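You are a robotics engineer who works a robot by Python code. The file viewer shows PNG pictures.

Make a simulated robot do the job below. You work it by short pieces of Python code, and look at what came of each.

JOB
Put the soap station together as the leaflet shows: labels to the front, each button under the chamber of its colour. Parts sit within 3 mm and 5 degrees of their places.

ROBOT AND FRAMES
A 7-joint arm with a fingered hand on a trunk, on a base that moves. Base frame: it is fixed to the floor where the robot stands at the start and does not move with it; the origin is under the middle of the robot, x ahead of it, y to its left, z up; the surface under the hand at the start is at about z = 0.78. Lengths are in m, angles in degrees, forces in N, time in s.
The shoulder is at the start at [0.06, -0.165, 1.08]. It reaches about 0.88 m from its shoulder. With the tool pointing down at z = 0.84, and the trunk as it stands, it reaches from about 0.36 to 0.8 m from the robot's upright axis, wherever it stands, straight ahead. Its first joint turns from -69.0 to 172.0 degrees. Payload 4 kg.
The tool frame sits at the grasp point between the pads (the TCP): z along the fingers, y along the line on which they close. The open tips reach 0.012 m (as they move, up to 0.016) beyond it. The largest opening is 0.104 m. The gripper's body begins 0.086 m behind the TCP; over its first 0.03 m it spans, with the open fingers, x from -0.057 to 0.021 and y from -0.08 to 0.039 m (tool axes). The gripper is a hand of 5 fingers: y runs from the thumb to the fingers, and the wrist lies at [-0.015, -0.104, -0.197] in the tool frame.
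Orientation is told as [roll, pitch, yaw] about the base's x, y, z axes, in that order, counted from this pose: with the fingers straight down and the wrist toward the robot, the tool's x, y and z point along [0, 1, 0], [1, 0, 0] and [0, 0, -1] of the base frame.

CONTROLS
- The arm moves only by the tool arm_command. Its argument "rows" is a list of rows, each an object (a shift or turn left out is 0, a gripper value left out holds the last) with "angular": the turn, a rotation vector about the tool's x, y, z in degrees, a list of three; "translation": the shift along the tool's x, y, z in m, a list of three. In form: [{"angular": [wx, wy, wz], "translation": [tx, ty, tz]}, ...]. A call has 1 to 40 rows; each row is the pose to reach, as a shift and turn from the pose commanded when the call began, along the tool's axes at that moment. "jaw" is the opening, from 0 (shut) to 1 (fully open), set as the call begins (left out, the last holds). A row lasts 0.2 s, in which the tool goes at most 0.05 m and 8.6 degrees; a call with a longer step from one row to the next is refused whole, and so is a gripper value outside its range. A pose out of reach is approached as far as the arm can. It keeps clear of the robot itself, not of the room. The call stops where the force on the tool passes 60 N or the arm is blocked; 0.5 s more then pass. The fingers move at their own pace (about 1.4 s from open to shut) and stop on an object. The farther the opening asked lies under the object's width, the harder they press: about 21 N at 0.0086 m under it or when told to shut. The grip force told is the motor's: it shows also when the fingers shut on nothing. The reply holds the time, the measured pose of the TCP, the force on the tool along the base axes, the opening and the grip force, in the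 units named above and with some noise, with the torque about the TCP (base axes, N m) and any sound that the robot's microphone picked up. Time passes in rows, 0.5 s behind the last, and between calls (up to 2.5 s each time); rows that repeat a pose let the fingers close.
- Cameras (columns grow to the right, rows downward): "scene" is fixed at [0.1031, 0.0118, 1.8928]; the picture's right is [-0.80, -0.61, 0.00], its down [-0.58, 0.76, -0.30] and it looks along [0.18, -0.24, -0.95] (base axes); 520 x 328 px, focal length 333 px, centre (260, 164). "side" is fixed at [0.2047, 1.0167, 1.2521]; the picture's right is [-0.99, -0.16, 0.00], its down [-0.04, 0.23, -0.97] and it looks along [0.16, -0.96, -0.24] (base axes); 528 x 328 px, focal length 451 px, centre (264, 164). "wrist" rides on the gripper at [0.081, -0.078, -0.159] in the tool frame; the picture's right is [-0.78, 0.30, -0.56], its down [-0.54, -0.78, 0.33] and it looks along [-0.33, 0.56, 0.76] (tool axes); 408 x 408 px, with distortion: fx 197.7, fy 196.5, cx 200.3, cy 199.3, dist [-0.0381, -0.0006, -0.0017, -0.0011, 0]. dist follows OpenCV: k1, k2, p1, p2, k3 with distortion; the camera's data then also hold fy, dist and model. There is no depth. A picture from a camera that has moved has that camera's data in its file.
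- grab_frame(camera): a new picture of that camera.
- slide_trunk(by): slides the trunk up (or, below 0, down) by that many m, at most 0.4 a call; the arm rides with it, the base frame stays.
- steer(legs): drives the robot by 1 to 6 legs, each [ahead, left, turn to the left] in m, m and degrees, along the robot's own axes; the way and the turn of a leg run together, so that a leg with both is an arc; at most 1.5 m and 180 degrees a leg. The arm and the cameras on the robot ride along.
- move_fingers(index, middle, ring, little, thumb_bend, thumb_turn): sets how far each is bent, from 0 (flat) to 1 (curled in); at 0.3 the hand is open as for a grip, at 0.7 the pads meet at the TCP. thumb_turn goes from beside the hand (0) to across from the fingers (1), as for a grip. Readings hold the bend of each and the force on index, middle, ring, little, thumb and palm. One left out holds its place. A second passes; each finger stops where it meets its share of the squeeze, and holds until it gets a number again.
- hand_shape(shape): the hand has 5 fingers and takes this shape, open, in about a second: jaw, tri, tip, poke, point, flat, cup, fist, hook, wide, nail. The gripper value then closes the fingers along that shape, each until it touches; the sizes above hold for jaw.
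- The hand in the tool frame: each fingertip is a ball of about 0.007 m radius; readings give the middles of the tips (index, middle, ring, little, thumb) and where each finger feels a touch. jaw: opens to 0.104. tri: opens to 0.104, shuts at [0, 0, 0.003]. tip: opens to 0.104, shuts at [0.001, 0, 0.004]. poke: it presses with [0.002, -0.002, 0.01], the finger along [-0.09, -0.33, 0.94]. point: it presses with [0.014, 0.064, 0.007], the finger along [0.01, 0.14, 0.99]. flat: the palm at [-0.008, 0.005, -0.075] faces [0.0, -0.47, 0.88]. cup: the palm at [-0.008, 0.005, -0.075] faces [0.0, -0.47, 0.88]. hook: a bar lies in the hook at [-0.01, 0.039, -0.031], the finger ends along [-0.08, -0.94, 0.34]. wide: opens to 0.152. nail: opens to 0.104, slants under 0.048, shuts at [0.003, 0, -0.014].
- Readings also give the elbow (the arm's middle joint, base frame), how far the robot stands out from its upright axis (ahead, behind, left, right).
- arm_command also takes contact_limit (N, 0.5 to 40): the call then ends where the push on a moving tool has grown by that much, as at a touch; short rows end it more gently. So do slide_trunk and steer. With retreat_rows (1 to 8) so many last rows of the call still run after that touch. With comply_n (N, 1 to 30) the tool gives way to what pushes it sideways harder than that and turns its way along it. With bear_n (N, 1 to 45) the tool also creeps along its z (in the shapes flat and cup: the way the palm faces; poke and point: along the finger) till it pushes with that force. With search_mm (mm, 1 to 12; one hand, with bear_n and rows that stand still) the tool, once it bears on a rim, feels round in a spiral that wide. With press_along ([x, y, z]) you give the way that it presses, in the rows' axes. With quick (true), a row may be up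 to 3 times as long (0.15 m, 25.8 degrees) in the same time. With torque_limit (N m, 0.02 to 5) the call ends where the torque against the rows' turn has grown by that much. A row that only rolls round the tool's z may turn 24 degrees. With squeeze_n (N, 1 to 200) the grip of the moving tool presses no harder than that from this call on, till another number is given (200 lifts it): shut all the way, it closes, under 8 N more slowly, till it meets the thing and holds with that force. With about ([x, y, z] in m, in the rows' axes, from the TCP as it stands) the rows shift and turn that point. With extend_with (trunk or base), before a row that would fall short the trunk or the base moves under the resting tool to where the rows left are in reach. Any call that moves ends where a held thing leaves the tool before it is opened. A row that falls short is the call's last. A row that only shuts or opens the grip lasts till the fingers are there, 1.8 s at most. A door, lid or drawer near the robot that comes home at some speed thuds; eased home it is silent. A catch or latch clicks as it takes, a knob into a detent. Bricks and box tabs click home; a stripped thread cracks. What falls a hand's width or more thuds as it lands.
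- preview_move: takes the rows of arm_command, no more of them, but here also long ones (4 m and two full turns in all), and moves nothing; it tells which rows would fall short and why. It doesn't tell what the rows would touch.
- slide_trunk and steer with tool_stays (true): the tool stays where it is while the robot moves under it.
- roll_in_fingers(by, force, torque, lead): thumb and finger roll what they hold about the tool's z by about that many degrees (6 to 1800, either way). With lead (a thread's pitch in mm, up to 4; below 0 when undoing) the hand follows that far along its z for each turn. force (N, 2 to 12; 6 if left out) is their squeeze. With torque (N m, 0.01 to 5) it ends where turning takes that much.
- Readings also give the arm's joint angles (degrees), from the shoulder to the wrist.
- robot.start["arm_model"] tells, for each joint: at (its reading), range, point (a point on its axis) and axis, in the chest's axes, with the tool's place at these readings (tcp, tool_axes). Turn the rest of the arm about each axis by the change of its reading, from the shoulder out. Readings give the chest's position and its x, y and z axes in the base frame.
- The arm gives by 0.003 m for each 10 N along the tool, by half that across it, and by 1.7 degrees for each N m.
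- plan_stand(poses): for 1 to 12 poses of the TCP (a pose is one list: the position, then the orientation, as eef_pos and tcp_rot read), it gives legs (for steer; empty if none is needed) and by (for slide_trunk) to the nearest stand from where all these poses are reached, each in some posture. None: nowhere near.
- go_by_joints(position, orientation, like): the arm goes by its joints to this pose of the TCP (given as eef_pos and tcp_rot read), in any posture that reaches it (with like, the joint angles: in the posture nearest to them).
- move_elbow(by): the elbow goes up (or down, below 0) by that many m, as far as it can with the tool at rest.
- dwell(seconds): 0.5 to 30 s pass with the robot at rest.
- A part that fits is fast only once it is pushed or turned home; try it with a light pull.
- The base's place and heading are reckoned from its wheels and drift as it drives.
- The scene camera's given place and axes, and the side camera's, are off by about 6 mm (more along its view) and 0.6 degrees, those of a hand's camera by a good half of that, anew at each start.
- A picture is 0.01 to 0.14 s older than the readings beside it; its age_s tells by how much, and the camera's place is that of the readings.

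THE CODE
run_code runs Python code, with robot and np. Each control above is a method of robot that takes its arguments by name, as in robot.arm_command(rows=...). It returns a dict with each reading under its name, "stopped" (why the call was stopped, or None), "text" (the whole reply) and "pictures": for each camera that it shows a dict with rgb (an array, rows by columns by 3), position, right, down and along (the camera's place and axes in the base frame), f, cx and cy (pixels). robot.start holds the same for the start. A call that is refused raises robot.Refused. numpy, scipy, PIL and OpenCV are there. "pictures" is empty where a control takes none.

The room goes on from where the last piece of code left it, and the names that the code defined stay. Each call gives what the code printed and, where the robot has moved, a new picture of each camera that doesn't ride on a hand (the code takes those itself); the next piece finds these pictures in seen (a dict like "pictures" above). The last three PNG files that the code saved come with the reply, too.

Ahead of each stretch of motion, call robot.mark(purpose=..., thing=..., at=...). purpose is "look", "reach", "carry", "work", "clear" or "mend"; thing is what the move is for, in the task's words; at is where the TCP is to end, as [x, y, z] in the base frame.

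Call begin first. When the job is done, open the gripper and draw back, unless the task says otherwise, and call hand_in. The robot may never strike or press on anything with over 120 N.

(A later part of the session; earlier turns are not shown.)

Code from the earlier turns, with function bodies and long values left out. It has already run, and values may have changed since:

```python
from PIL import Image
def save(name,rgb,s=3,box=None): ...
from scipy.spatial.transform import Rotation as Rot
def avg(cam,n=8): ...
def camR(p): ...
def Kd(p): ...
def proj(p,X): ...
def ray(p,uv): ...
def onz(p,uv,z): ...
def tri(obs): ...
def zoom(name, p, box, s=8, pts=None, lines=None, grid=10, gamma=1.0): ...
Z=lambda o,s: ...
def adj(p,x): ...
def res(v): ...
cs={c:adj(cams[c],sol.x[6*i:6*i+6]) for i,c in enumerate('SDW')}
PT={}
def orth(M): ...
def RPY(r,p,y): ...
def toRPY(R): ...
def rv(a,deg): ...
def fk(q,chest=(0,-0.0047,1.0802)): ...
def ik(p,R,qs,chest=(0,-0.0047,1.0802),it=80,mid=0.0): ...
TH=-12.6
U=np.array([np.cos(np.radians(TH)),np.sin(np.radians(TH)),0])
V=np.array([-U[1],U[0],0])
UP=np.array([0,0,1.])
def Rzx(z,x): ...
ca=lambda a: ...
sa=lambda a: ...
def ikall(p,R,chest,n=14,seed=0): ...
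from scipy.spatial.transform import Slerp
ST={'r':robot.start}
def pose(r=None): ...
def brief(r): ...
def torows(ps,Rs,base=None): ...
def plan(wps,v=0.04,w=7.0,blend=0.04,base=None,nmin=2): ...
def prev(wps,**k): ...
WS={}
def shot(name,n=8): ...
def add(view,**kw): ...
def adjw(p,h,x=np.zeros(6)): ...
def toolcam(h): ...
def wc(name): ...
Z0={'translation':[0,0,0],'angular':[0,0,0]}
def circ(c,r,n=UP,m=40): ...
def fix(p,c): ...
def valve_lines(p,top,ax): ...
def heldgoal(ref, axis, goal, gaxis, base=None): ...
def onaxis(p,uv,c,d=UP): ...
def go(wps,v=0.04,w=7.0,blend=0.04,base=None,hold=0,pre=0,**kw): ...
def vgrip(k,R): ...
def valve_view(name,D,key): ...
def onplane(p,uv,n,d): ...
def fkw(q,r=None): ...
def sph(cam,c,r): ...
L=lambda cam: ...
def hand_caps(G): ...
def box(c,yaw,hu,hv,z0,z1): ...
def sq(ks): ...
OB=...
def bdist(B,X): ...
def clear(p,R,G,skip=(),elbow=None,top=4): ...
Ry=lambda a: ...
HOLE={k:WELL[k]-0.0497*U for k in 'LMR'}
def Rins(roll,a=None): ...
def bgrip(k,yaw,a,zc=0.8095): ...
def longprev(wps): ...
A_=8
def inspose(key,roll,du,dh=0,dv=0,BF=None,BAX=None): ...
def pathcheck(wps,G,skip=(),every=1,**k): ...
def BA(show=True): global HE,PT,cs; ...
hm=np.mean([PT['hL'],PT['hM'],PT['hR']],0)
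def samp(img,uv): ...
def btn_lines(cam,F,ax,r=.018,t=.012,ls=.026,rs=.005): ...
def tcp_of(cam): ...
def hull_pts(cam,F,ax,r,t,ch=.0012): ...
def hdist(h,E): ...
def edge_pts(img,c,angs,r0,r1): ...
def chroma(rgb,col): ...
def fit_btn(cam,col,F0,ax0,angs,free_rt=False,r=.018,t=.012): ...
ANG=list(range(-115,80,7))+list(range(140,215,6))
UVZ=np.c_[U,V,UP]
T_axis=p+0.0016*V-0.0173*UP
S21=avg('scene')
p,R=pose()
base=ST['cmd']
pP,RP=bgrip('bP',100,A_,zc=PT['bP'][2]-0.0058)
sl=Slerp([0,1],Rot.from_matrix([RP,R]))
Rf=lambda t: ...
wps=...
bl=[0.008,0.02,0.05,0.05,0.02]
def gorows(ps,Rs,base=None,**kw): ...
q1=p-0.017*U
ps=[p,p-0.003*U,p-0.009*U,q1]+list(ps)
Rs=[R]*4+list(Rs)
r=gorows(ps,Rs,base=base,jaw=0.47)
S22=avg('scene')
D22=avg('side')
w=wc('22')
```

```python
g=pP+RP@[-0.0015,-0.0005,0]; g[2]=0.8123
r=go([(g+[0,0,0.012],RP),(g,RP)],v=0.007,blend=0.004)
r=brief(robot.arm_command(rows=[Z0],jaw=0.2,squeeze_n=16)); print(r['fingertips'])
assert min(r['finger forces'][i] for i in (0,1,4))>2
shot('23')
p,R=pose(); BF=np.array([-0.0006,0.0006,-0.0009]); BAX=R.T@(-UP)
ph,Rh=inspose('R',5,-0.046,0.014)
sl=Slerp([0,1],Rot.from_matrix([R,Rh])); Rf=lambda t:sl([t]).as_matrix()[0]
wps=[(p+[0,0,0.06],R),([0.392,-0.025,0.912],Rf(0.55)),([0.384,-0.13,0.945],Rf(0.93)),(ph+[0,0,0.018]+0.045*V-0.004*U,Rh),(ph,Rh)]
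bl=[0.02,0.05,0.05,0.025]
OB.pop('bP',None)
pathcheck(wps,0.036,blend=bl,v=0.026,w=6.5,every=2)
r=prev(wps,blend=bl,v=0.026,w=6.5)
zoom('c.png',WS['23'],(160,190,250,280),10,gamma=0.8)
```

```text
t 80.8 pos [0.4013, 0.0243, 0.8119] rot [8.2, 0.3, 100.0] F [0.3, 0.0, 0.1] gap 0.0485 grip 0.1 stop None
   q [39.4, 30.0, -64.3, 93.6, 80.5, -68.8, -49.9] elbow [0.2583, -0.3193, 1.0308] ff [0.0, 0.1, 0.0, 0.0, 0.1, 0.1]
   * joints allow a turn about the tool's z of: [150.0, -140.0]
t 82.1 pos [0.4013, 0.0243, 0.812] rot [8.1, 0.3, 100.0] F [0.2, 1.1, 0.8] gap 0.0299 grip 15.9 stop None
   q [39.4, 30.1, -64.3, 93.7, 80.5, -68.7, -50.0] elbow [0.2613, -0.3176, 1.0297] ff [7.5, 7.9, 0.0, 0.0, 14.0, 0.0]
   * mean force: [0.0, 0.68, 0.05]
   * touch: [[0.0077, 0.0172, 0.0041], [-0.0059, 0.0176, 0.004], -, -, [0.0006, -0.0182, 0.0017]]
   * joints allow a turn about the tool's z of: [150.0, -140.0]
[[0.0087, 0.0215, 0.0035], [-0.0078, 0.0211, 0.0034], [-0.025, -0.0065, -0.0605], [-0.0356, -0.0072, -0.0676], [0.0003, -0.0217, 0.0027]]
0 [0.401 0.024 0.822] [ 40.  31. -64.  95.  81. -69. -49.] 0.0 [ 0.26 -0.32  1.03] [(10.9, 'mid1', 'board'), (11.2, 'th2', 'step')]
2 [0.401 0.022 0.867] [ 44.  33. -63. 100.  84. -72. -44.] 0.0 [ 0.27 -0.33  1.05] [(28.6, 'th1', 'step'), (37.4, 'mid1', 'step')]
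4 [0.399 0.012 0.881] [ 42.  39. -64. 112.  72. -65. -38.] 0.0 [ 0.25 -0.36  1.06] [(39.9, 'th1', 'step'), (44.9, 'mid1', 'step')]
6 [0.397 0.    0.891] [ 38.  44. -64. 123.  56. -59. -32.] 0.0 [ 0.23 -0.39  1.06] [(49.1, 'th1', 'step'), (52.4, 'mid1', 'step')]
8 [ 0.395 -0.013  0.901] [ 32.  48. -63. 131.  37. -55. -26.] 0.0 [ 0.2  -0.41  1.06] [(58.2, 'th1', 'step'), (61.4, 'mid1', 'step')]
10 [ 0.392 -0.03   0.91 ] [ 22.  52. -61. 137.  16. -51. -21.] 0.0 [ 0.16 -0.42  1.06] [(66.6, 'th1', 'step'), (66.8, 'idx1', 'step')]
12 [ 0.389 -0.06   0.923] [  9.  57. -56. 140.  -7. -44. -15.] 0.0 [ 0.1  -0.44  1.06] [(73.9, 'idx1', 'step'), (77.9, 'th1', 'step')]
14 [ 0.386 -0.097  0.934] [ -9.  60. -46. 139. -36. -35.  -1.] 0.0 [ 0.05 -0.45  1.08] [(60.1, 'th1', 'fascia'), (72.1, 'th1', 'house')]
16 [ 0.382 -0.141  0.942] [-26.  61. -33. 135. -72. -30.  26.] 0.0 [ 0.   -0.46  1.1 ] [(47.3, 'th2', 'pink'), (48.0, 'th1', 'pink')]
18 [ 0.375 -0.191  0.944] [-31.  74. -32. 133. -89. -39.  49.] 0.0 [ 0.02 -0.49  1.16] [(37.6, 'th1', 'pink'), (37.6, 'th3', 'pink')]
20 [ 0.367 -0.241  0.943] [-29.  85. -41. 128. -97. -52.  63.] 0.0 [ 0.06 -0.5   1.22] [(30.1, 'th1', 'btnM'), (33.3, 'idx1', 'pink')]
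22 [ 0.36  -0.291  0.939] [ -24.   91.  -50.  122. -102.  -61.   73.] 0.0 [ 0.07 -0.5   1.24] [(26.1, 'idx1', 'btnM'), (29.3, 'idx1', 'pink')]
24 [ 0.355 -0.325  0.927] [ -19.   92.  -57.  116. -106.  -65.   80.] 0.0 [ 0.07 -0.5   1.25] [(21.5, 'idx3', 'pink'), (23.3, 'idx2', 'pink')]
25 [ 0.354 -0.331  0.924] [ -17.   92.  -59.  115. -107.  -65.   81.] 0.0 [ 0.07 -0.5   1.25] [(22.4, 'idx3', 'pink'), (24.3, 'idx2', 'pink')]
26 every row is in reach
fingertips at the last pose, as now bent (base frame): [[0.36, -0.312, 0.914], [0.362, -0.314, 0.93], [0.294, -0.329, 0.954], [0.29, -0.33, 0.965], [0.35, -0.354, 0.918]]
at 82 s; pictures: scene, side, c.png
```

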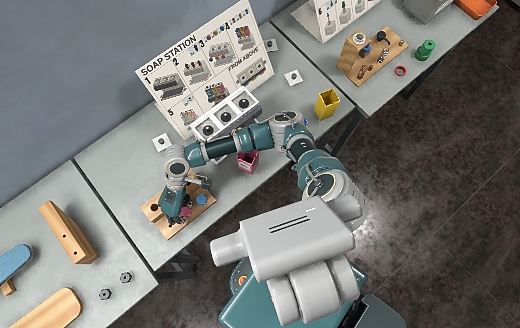

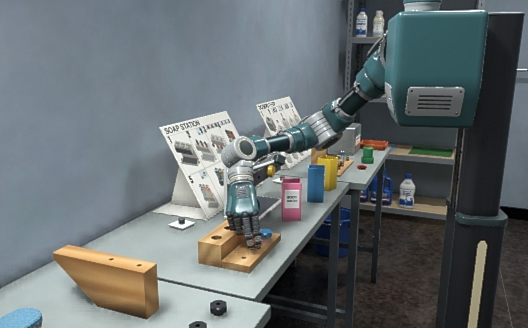

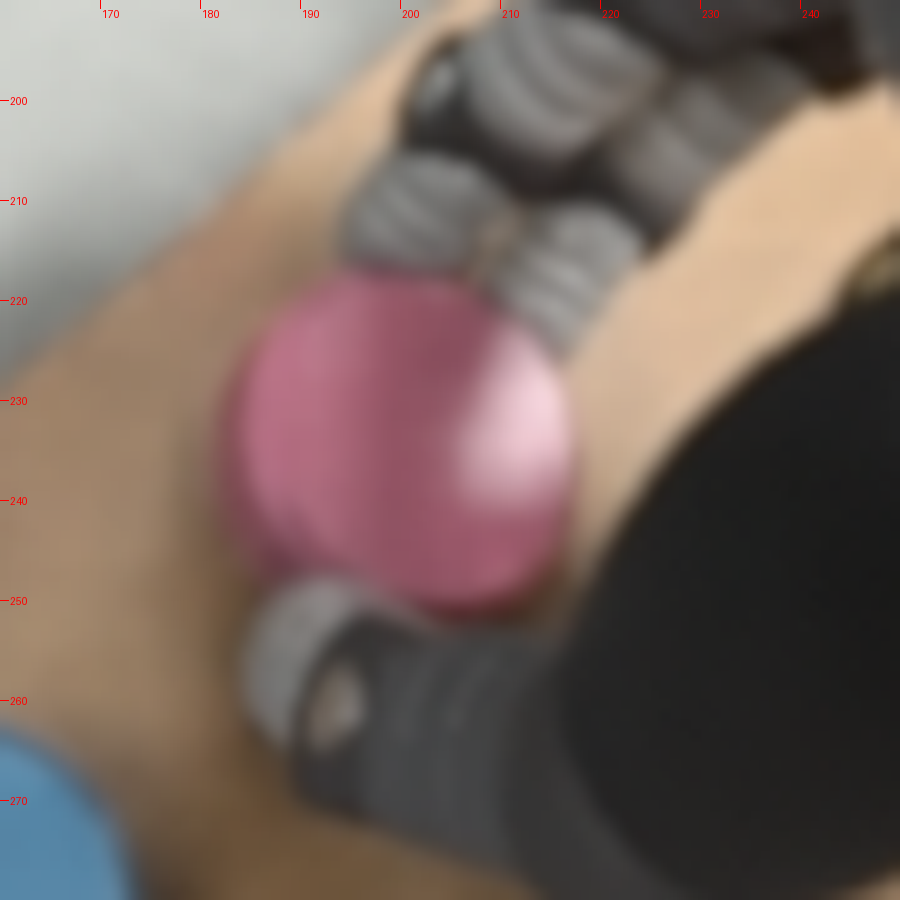

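```python
robot.mark(purpose='carry',thing='pink button',at=inspose('R',5,-0.013)[0].tolist())
r=go(wps,blend=bl,v=0.026,w=6.5); print(r['fingertips'])
shot('24',12); D24=avg('side',12); S24=avg('scene',12); w=wc('24')
zoom('a.png',w,(0,0,408,408),3.5,gamma=0.7,grid=20,pts=proj(w,list(HOLE.values())))
zoom('b.png',w,(130,140,240,300),9,gamma=0.6,pts=proj(w,list(HOLE.values())))
```

```text
t 87.8 pos [0.3518, -0.3313, 0.9213] rot [-81.7, -5.7, 77.0] F [0.0, -0.2, 0.2] gap 0.0289 grip 16.0 stop None
   q [-66.8, 92.9, -10.7, 115.0, -104.7, -67.5, 80.2] elbow [0.0804, -0.507, 1.2517] ff [7.2, 7.1, 0.1, 0.1, 14.1, 0.0]
   * touch: [[0.0078, 0.016, 0.0039], [-0.0082, 0.0162, 0.0043], -, -, [0.0002, -0.0187, 0.003]]
   * joints allow a turn about the tool's z of: [140.0, -90.0]
[[0.0087, 0.0215, 0.0035], [-0.0089, 0.0201, 0.0039], [-0.025, -0.0048, -0.0648], [-0.0371, -0.0065, -0.0707], [-0.0001, -0.023, 0.0026]]
at 88 s; pictures: scene, side, a.png, b.png
```

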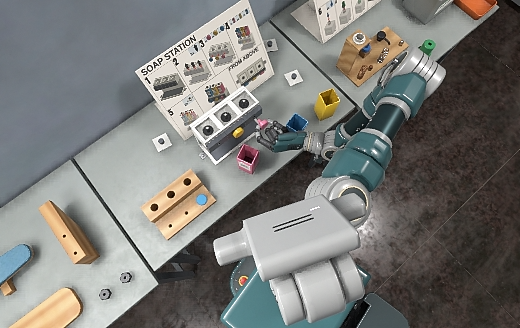

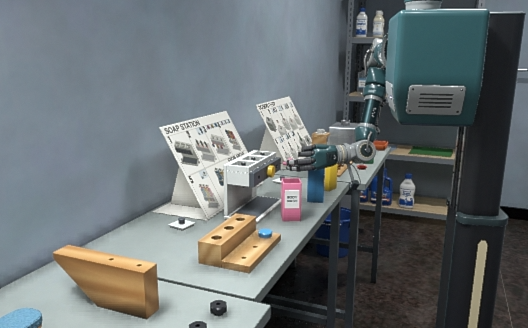

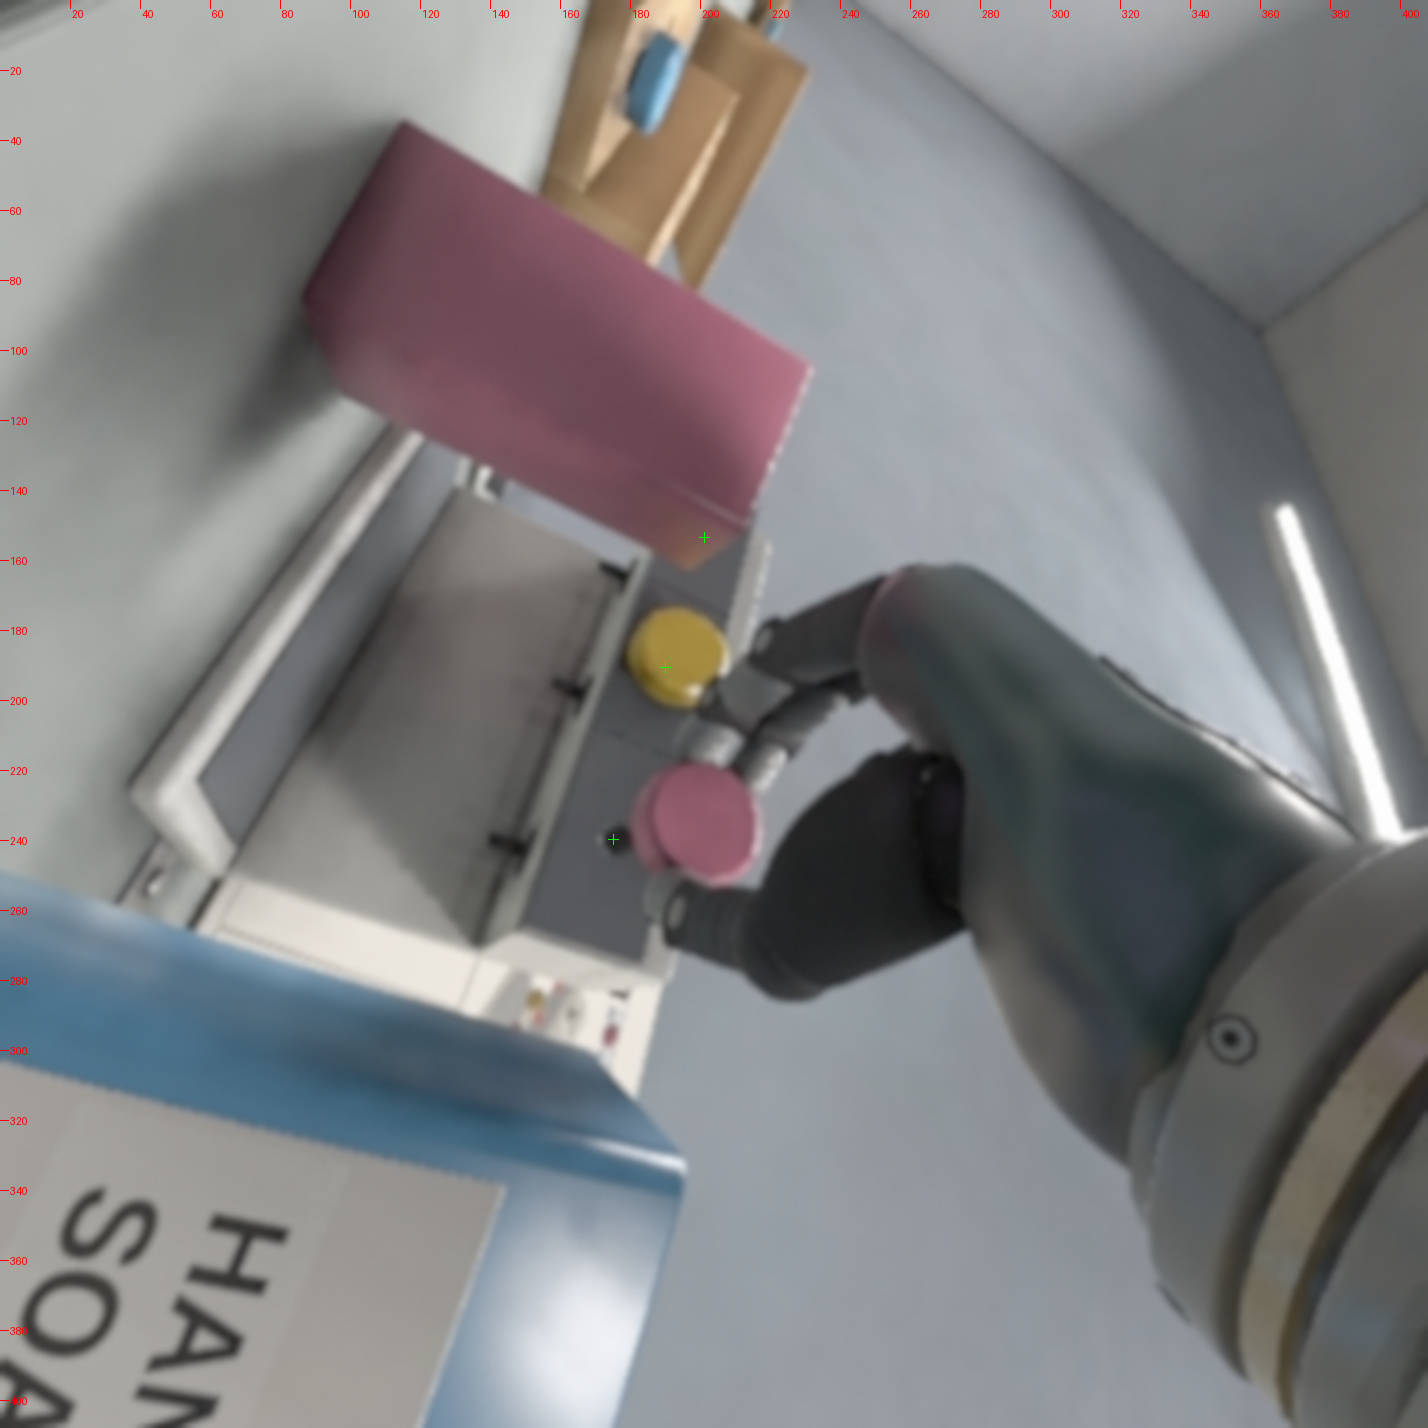

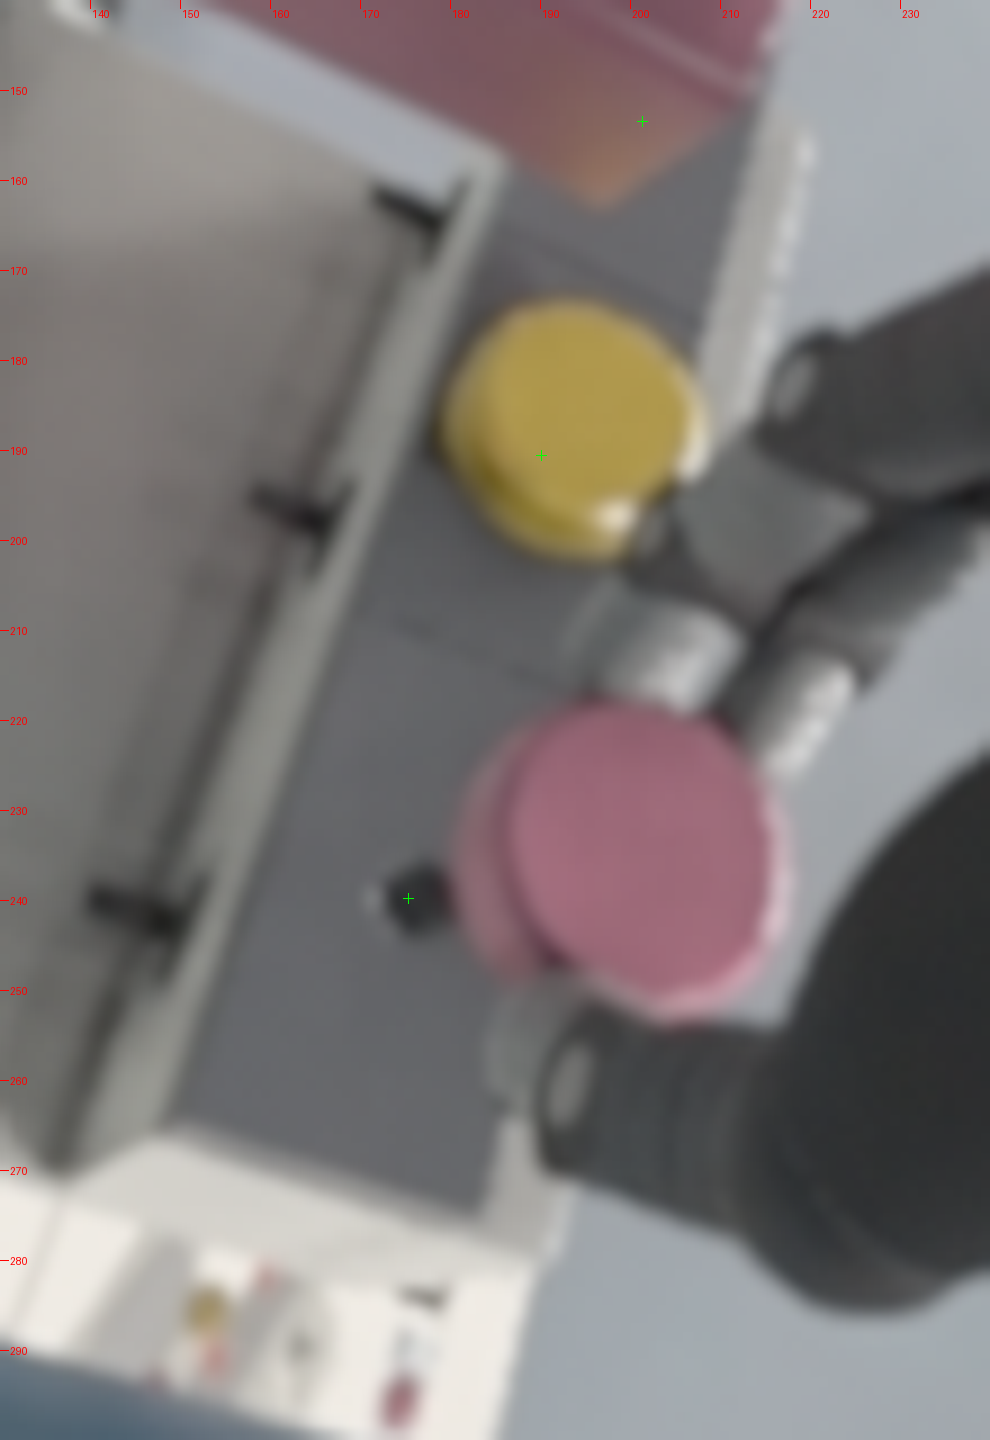

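```python
def btn_check(name,D,S,key,col,huv,shift=np.zeros(3)):
    w=wc(name); dH=onplane(w,huv,U,HOLE[key]@U)-HOLE[key]; print('hole seen-model',dH@UVZ)
    w=dict(w); w['position']=w['position']-dH
    pt,Rt=tcp_of(w); F0=pt+Rt@BF; ax0=Rt@BAX
    (F1,ax1,r1,t1),E,d=fit_btn(w,col,F0,ax0,ANG,False,.0173,.0135)
    F1=F1+UVZ@shift
    print('face',(F1-HOLE[key])@UVZ,'axis',ax1@UVZ,'tip',(F1+.027*ax1-HOLE[key])@UVZ,'tool',Rt.T@(F1-pt),Rt.T@ax1)
    hl=lambda c:[proj(c,circ(HOLE[key],.006,U))]
    zoom('a.png',w,(160,205,225,265),18,gamma=0.7,pts=E,lines=btn_lines(w,F1,ax1,.0175,.013,.027)+hl(w))
    c=proj(cs['D'],F1+.015*U)[0].astype(int); zoom('b.png',D,(c[0]-14,c[1]-11,c[0]+14,c[1]+12),36,gamma=0.7,lines=btn_lines(cs['D'],F1,ax1,.0175,.013,.027)+hl(cs['D']))
    c=proj(cs['S'],F1+.015*U)[0].astype(int); zoom('c.png',S,(c[0]-13,c[1]-12,c[0]+13,c[1]+12),36,gamma=0.8,lines=btn_lines(cs['S'],F1,ax1,.0175,.013,.027)+hl(cs['S']))
    return F1,ax1
F1,ax1=btn_check('24',D24,S24,'R','P',(175.6,239.8))
```

```text
hole seen-model [0.     0.0001 0.0003]
face [-0.0525 -0.0056  0.0115] axis [ 0.9354  0.218  -0.2785] tip [-0.0273  0.0003  0.004 ] tool [ 0.0001 -0.0042 -0.0047] [0.1612 0.197  0.9671]
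at 88 s; pictures: a.png, b.png, c.png
```

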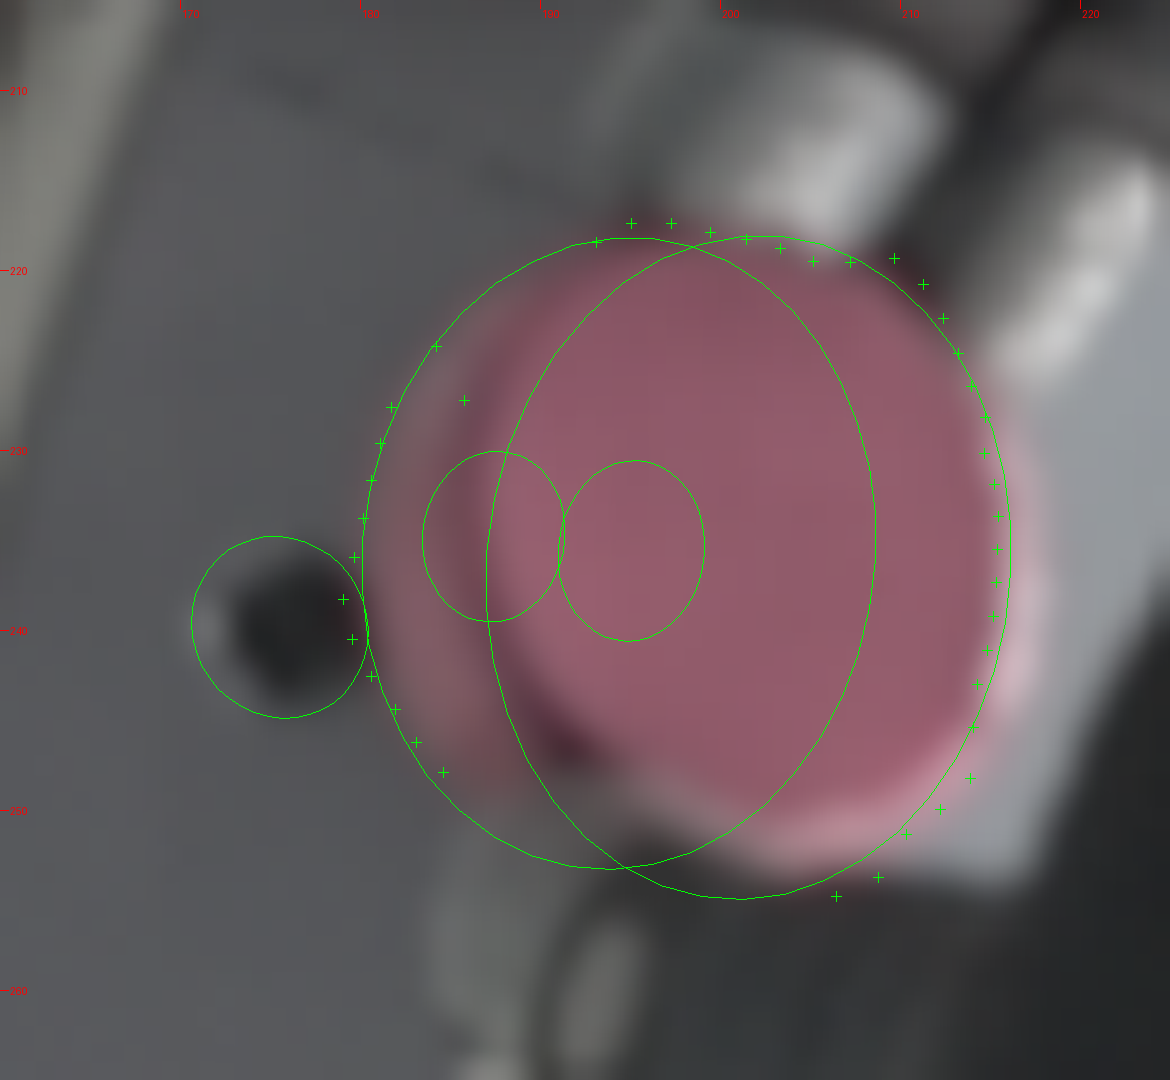

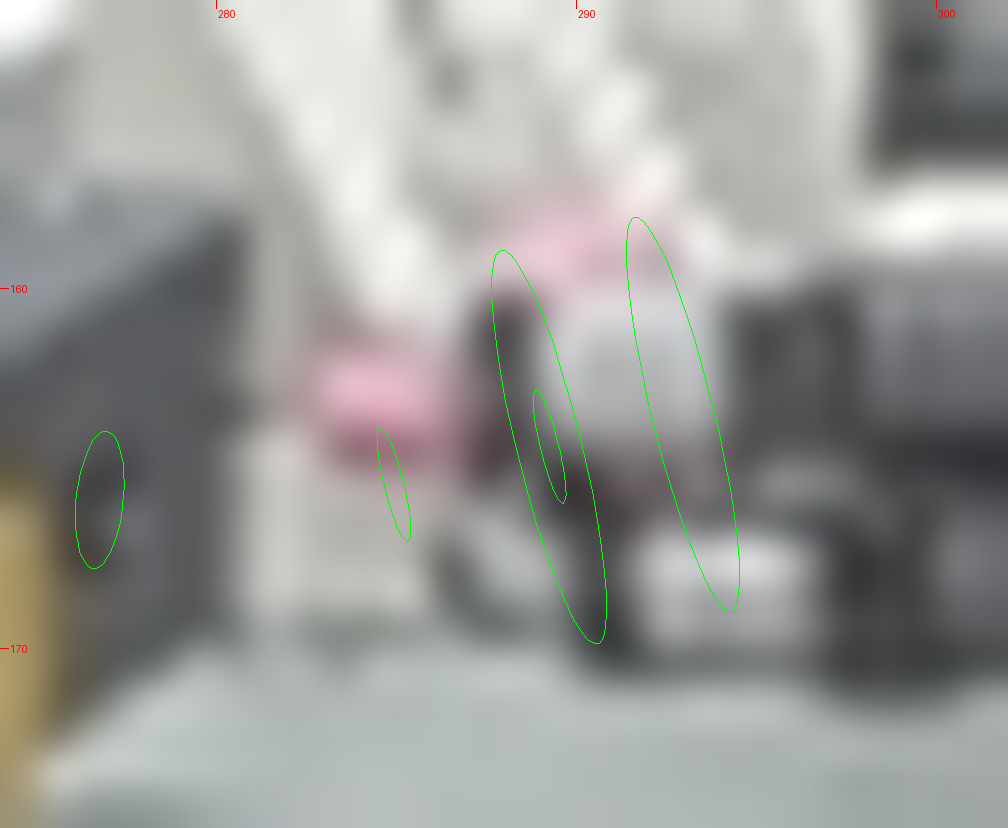

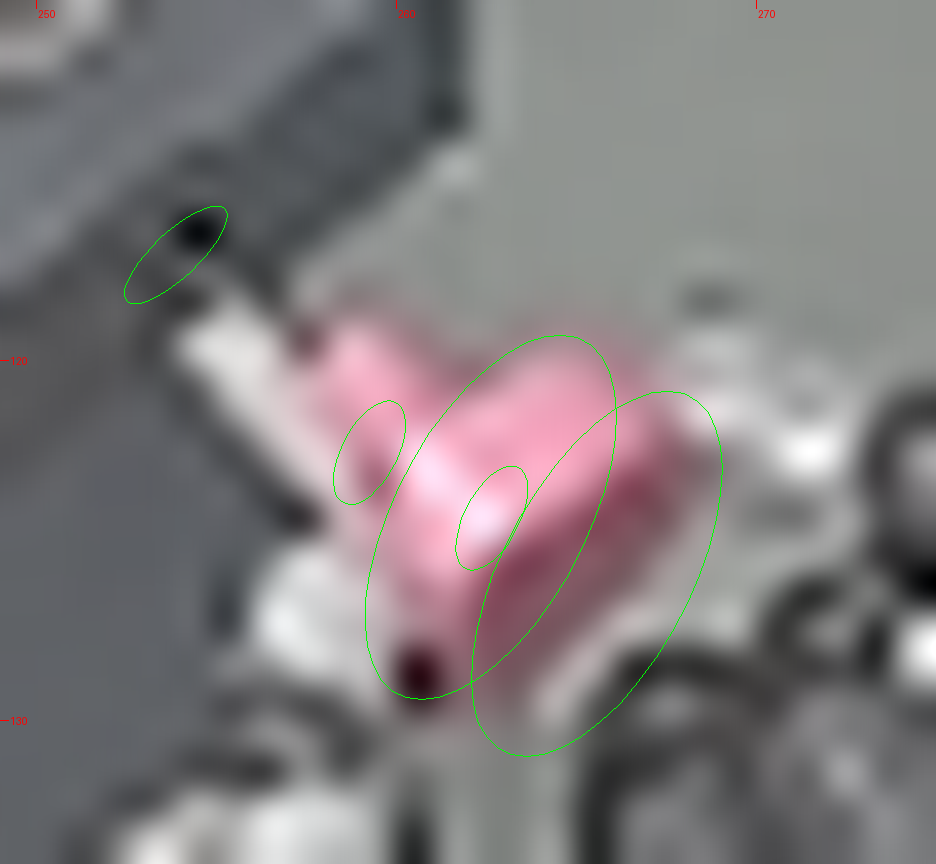

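```python
def btn_check(name,D,S,key,huv,dtool=(0,0,0),dax=(0,0,0)):
    w=wc(name); dH=onplane(w,huv,U,HOLE[key]@U)-HOLE[key]; print('hole seen-model',dH@UVZ)
    w=dict(w); w['position']=w['position']-dH
    pt,Rt=tcp_of(w); F1=pt+Rt@(BF+dtool); ax1=Rt@(BAX+dax); ax1/=np.linalg.norm(ax1)
    print('face',(F1-HOLE[key])@UVZ,'axis',ax1@UVZ,'tip',(F1+.027*ax1-HOLE[key])@UVZ)
    hl=lambda c:[proj(c,circ(HOLE[key],.006,U))]
    zoom('a.png',w,(160,205,225,265),18,gamma=0.7,lines=btn_lines(w,F1,ax1,.0175,.013,.027)+hl(w))
    c=proj(cs['D'],F1+.015*U)[0].astype(int); zoom('b.png',D,(c[0]-14,c[1]-11,c[0]+14,c[1]+12),36,gamma=0.7,lines=btn_lines(cs['D'],F1,ax1,.0175,.013,.027)+hl(cs['D']))
    c=proj(cs['S'],F1+.015*U)[0].astype(int); zoom('c.png',S,(c[0]-13,c[1]-12,c[0]+13,c[1]+12),36,gamma=0.8,lines=btn_lines(cs['S'],F1,ax1,.0175,.013,.027)+hl(cs['S']))
    return F1,ax1
F1,ax1=btn_check('24',D24,S24,'R',(175.6,239.8),dtool=(-0.0002,-0.0005,0))
```

```text
hole seen-model [0.     0.0001 0.0003]
face [-0.0486 -0.0014  0.0122] axis [ 1.     -0.002  -0.0029] tip [-0.0216 -0.0014  0.0121]
at 88 s; pictures: a.png, b.png, c.png
```

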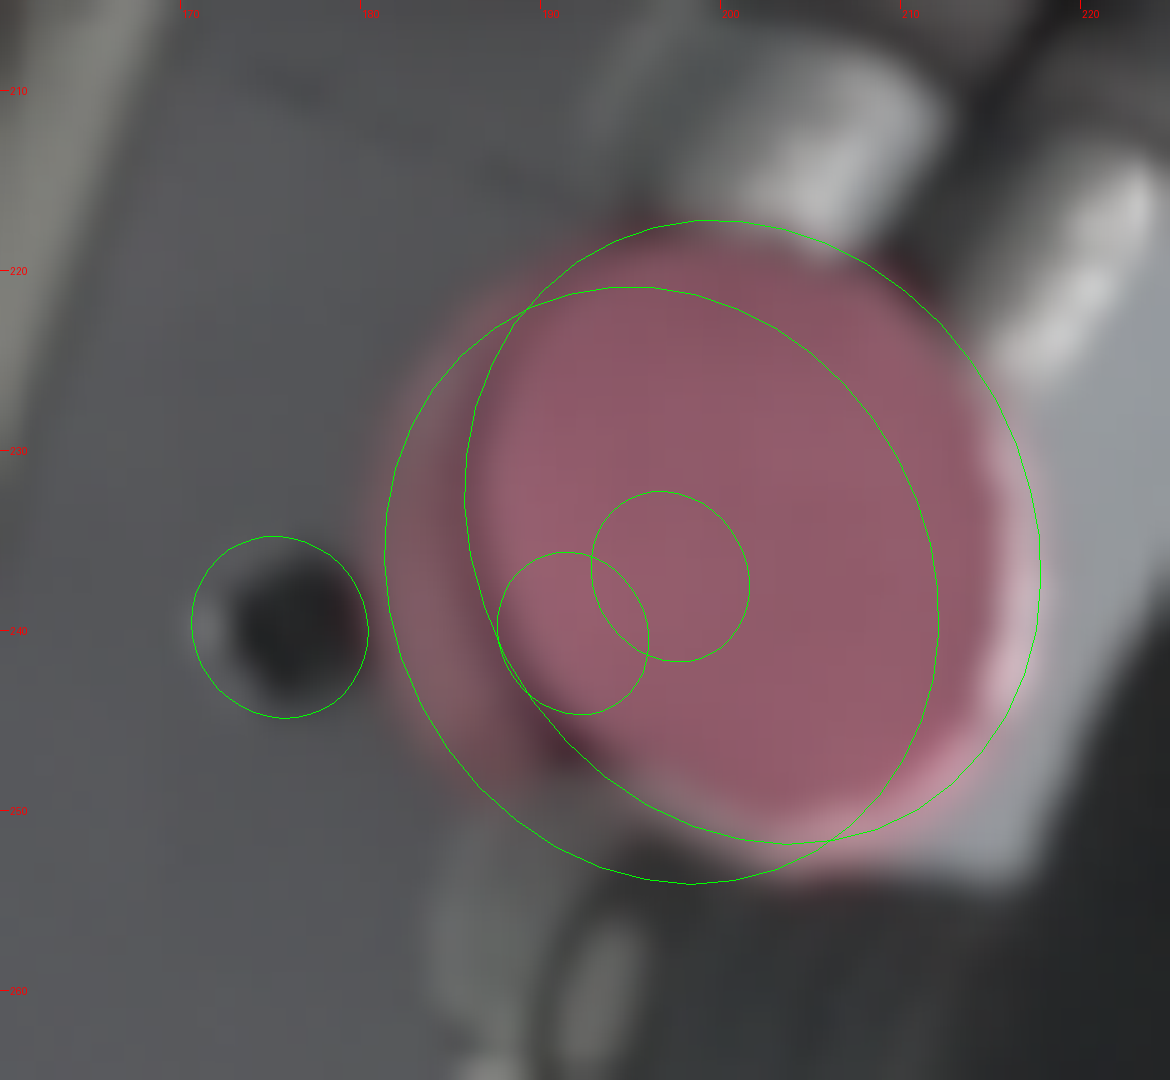

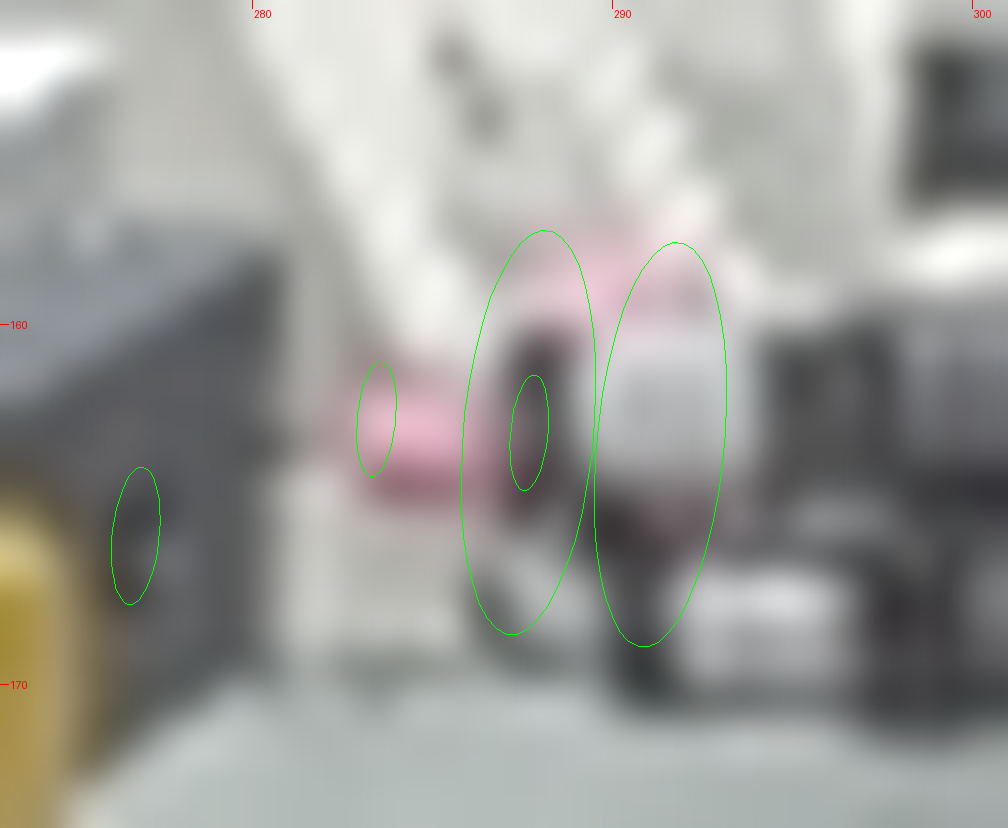

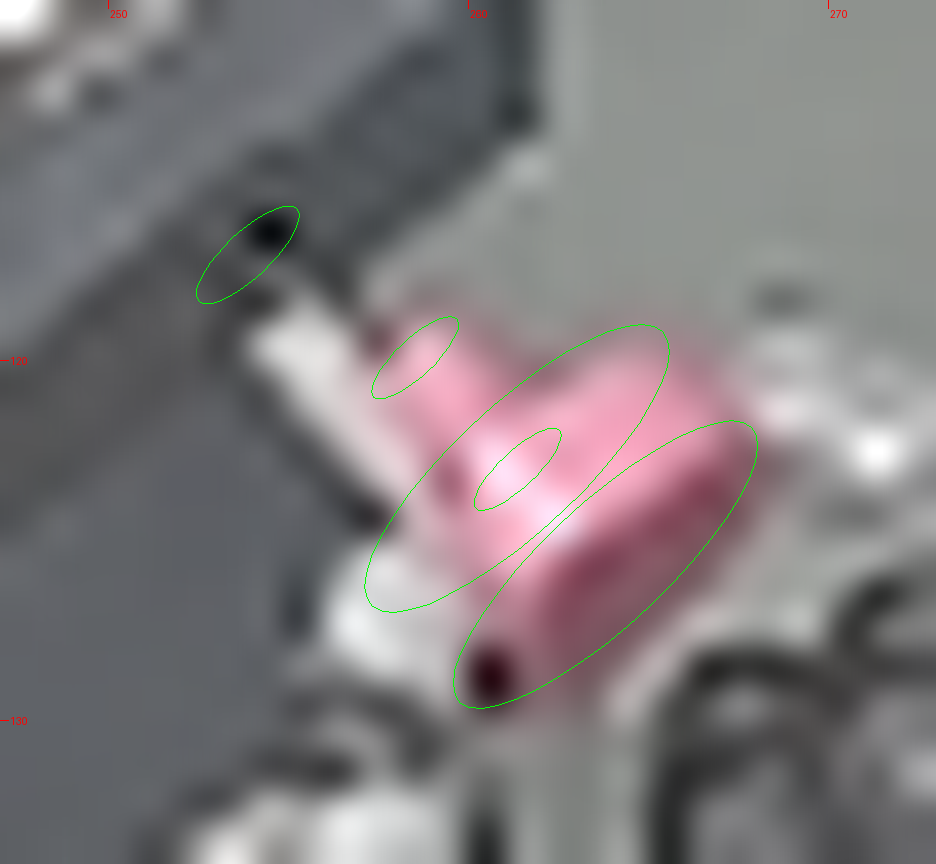

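```python
tip=F1+0.027*ax1-0.0008*UP; axe=tip-F1
T_end,Rg=heldgoal(tip,axe,HOLE['R'],U)   # TCP when the tip is at the hole's mouth
print((T_end-pose()[0])@UVZ)
wps=[(T_end-0.012*U+0.002*UP,Rg),(T_end-0.005*U,Rg)]
longprev(wps+[(T_end+0.02*U,Rg)])
r=go(wps,v=0.005,w=1,blend=0.003)
print((pose()[0]-T_end)@UVZ)
shot('25',12); D25=avg('side',12); S25=avg('scene',12)
p,R=pose(); F2=HOLE['R']-0.027*U+(p-T_end)
hl=lambda c:[proj(c,circ(HOLE['R'],.006,U))]
c=proj(cs['D'],F2+.015*U)[0].astype(int); zoom('b.png',D25,(c[0]-14,c[1]-11,c[0]+14,c[1]+12),36,gamma=0.7,lines=btn_lines(cs['D'],F2,U,.0175,.013,.027)+hl(cs['D']))
c=proj(cs['S'],F2+.015*U)[0].astype(int); zoom('c.png',S25,(c[0]-13,c[1]-12,c[0]+13,c[1]+12),36,gamma=0.8,lines=btn_lines(cs['S'],F2,U,.0175,.013,.027)+hl(cs['S']))
w=wc('25'); zoom('a.png',w,(150,160,240,300),9,gamma=0.6,pts=proj(w,[PT['fBR'],PT['fTR']]),lines=btn_lines(w,HOLE['M']-.013*U,U,.0175,.013,.013)+btn_lines(w,F2,U,.0175,.013,.027))
```

```text
[ 0.0217  0.0014 -0.0122]
every row is in reach
fingertips at the last pose, as now bent (base frame): [[0.401, -0.32, 0.902], [0.402, -0.323, 0.919], [0.331, -0.335, 0.94], [0.326, -0.336, 0.953], [0.391, -0.363, 0.906]]
t 89.6 pos [0.3683, -0.3351, 0.9091] rot [-83.6, -5.5, 77.2] F [0.0, -0.4, 1.1] gap 0.0282 grip 16.0 stop None
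   q [-48.0, 82.2, -20.7, 110.6, -113.3, -57.7, 84.5] elbow [0.0335, -0.5017, 1.2136] ff [7.8, 6.8, 0.1, 0.0, 14.0, 0.0]
   * touch: [[0.0079, 0.0166, 0.0038], [-0.0073, 0.0166, 0.0047], -, -, [-0.0003, -0.0178, 0.0032]]
   * joints allow a turn about the tool's z of: [130.0, -90.0]
[-0.0047 -0.0015 -0.    ]
at 90 s; pictures: scene, side, b.png, c.png, a.png
```

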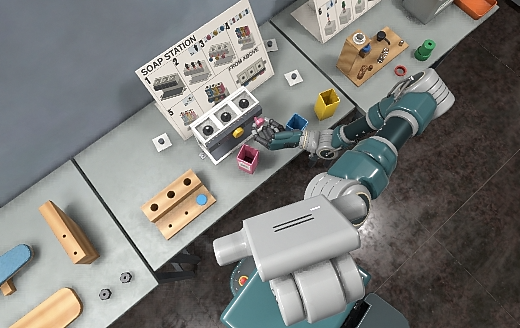

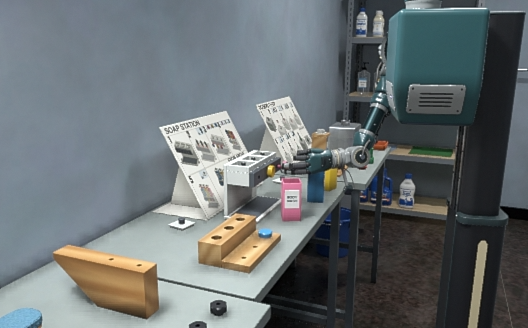

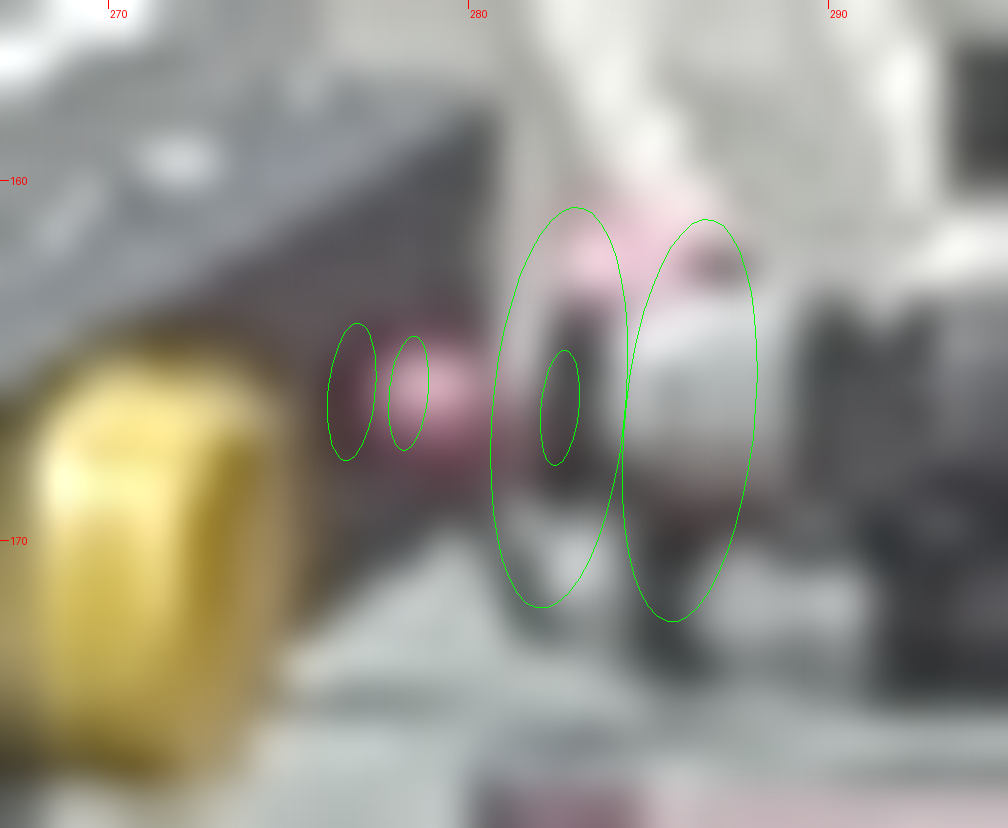

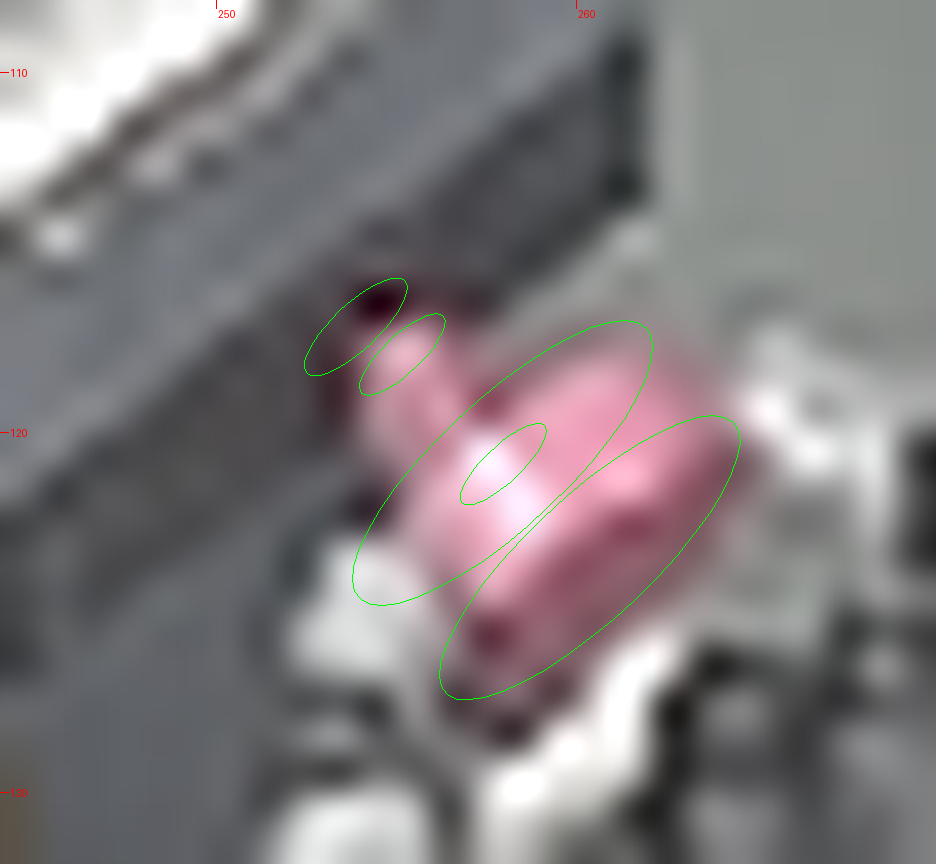

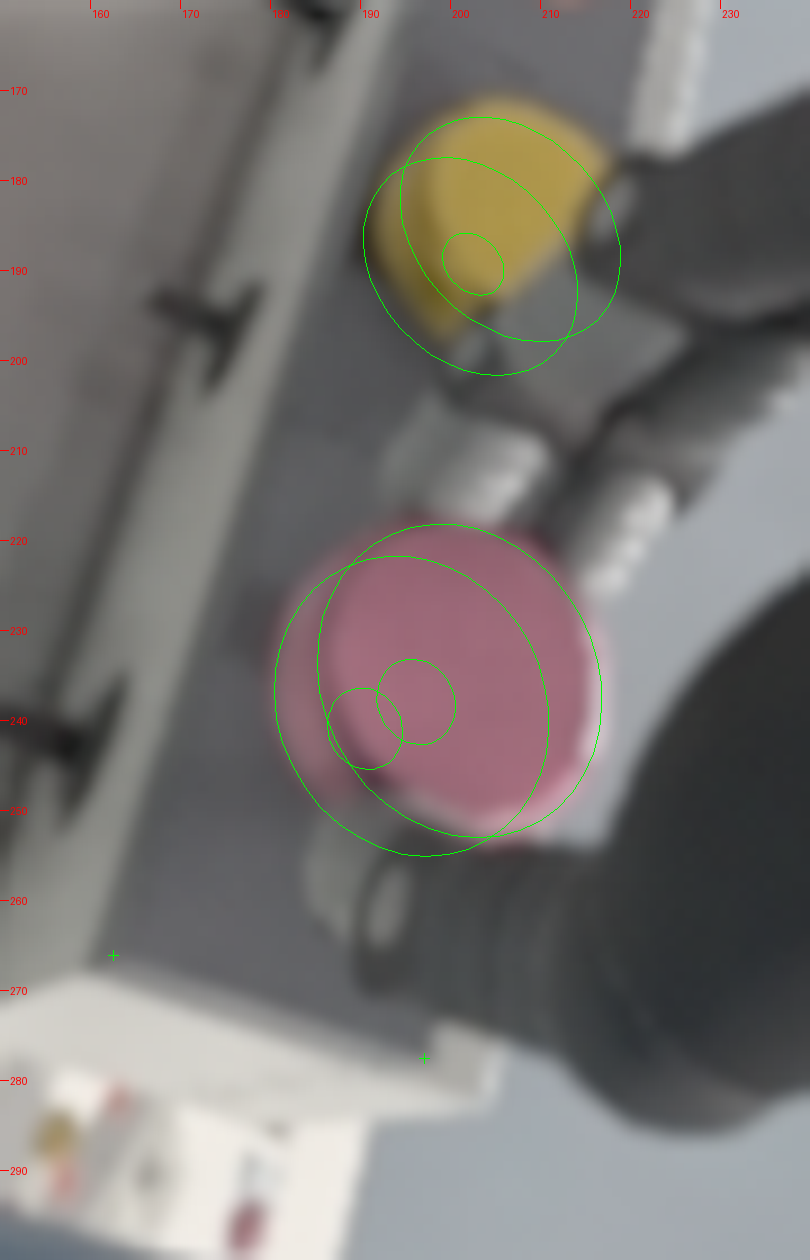

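```python
def trio(cam,box,s,key,ds=(.013,.016),gamma=.7,t=.013):
    ims=[zoom(None,cam,box,s,gamma=gamma)]+[zoom(None,cam,box,s,gamma=gamma,lines=btn_lines(cam,HOLE[key]-d*U,U,.0175,t,t)[:2]) for d in ds]
    W=Image.new('RGB',(sum(i.width for i in ims),ims[0].height)); x=0
    for i in ims: W.paste(i,(x,0)); x+=i.width
    return W
trio(wc('24'),(172,166,214,208),12,'M').save('a.png')
trio(fix(D24,'D'),(262,160,280,182),28,'M').save('b.png')
trio(fix(S24,'S'),(228,122,248,142),25,'M').save('c.png')
```

```text
at 90 s; pictures: a.png, b.png, c.png
```

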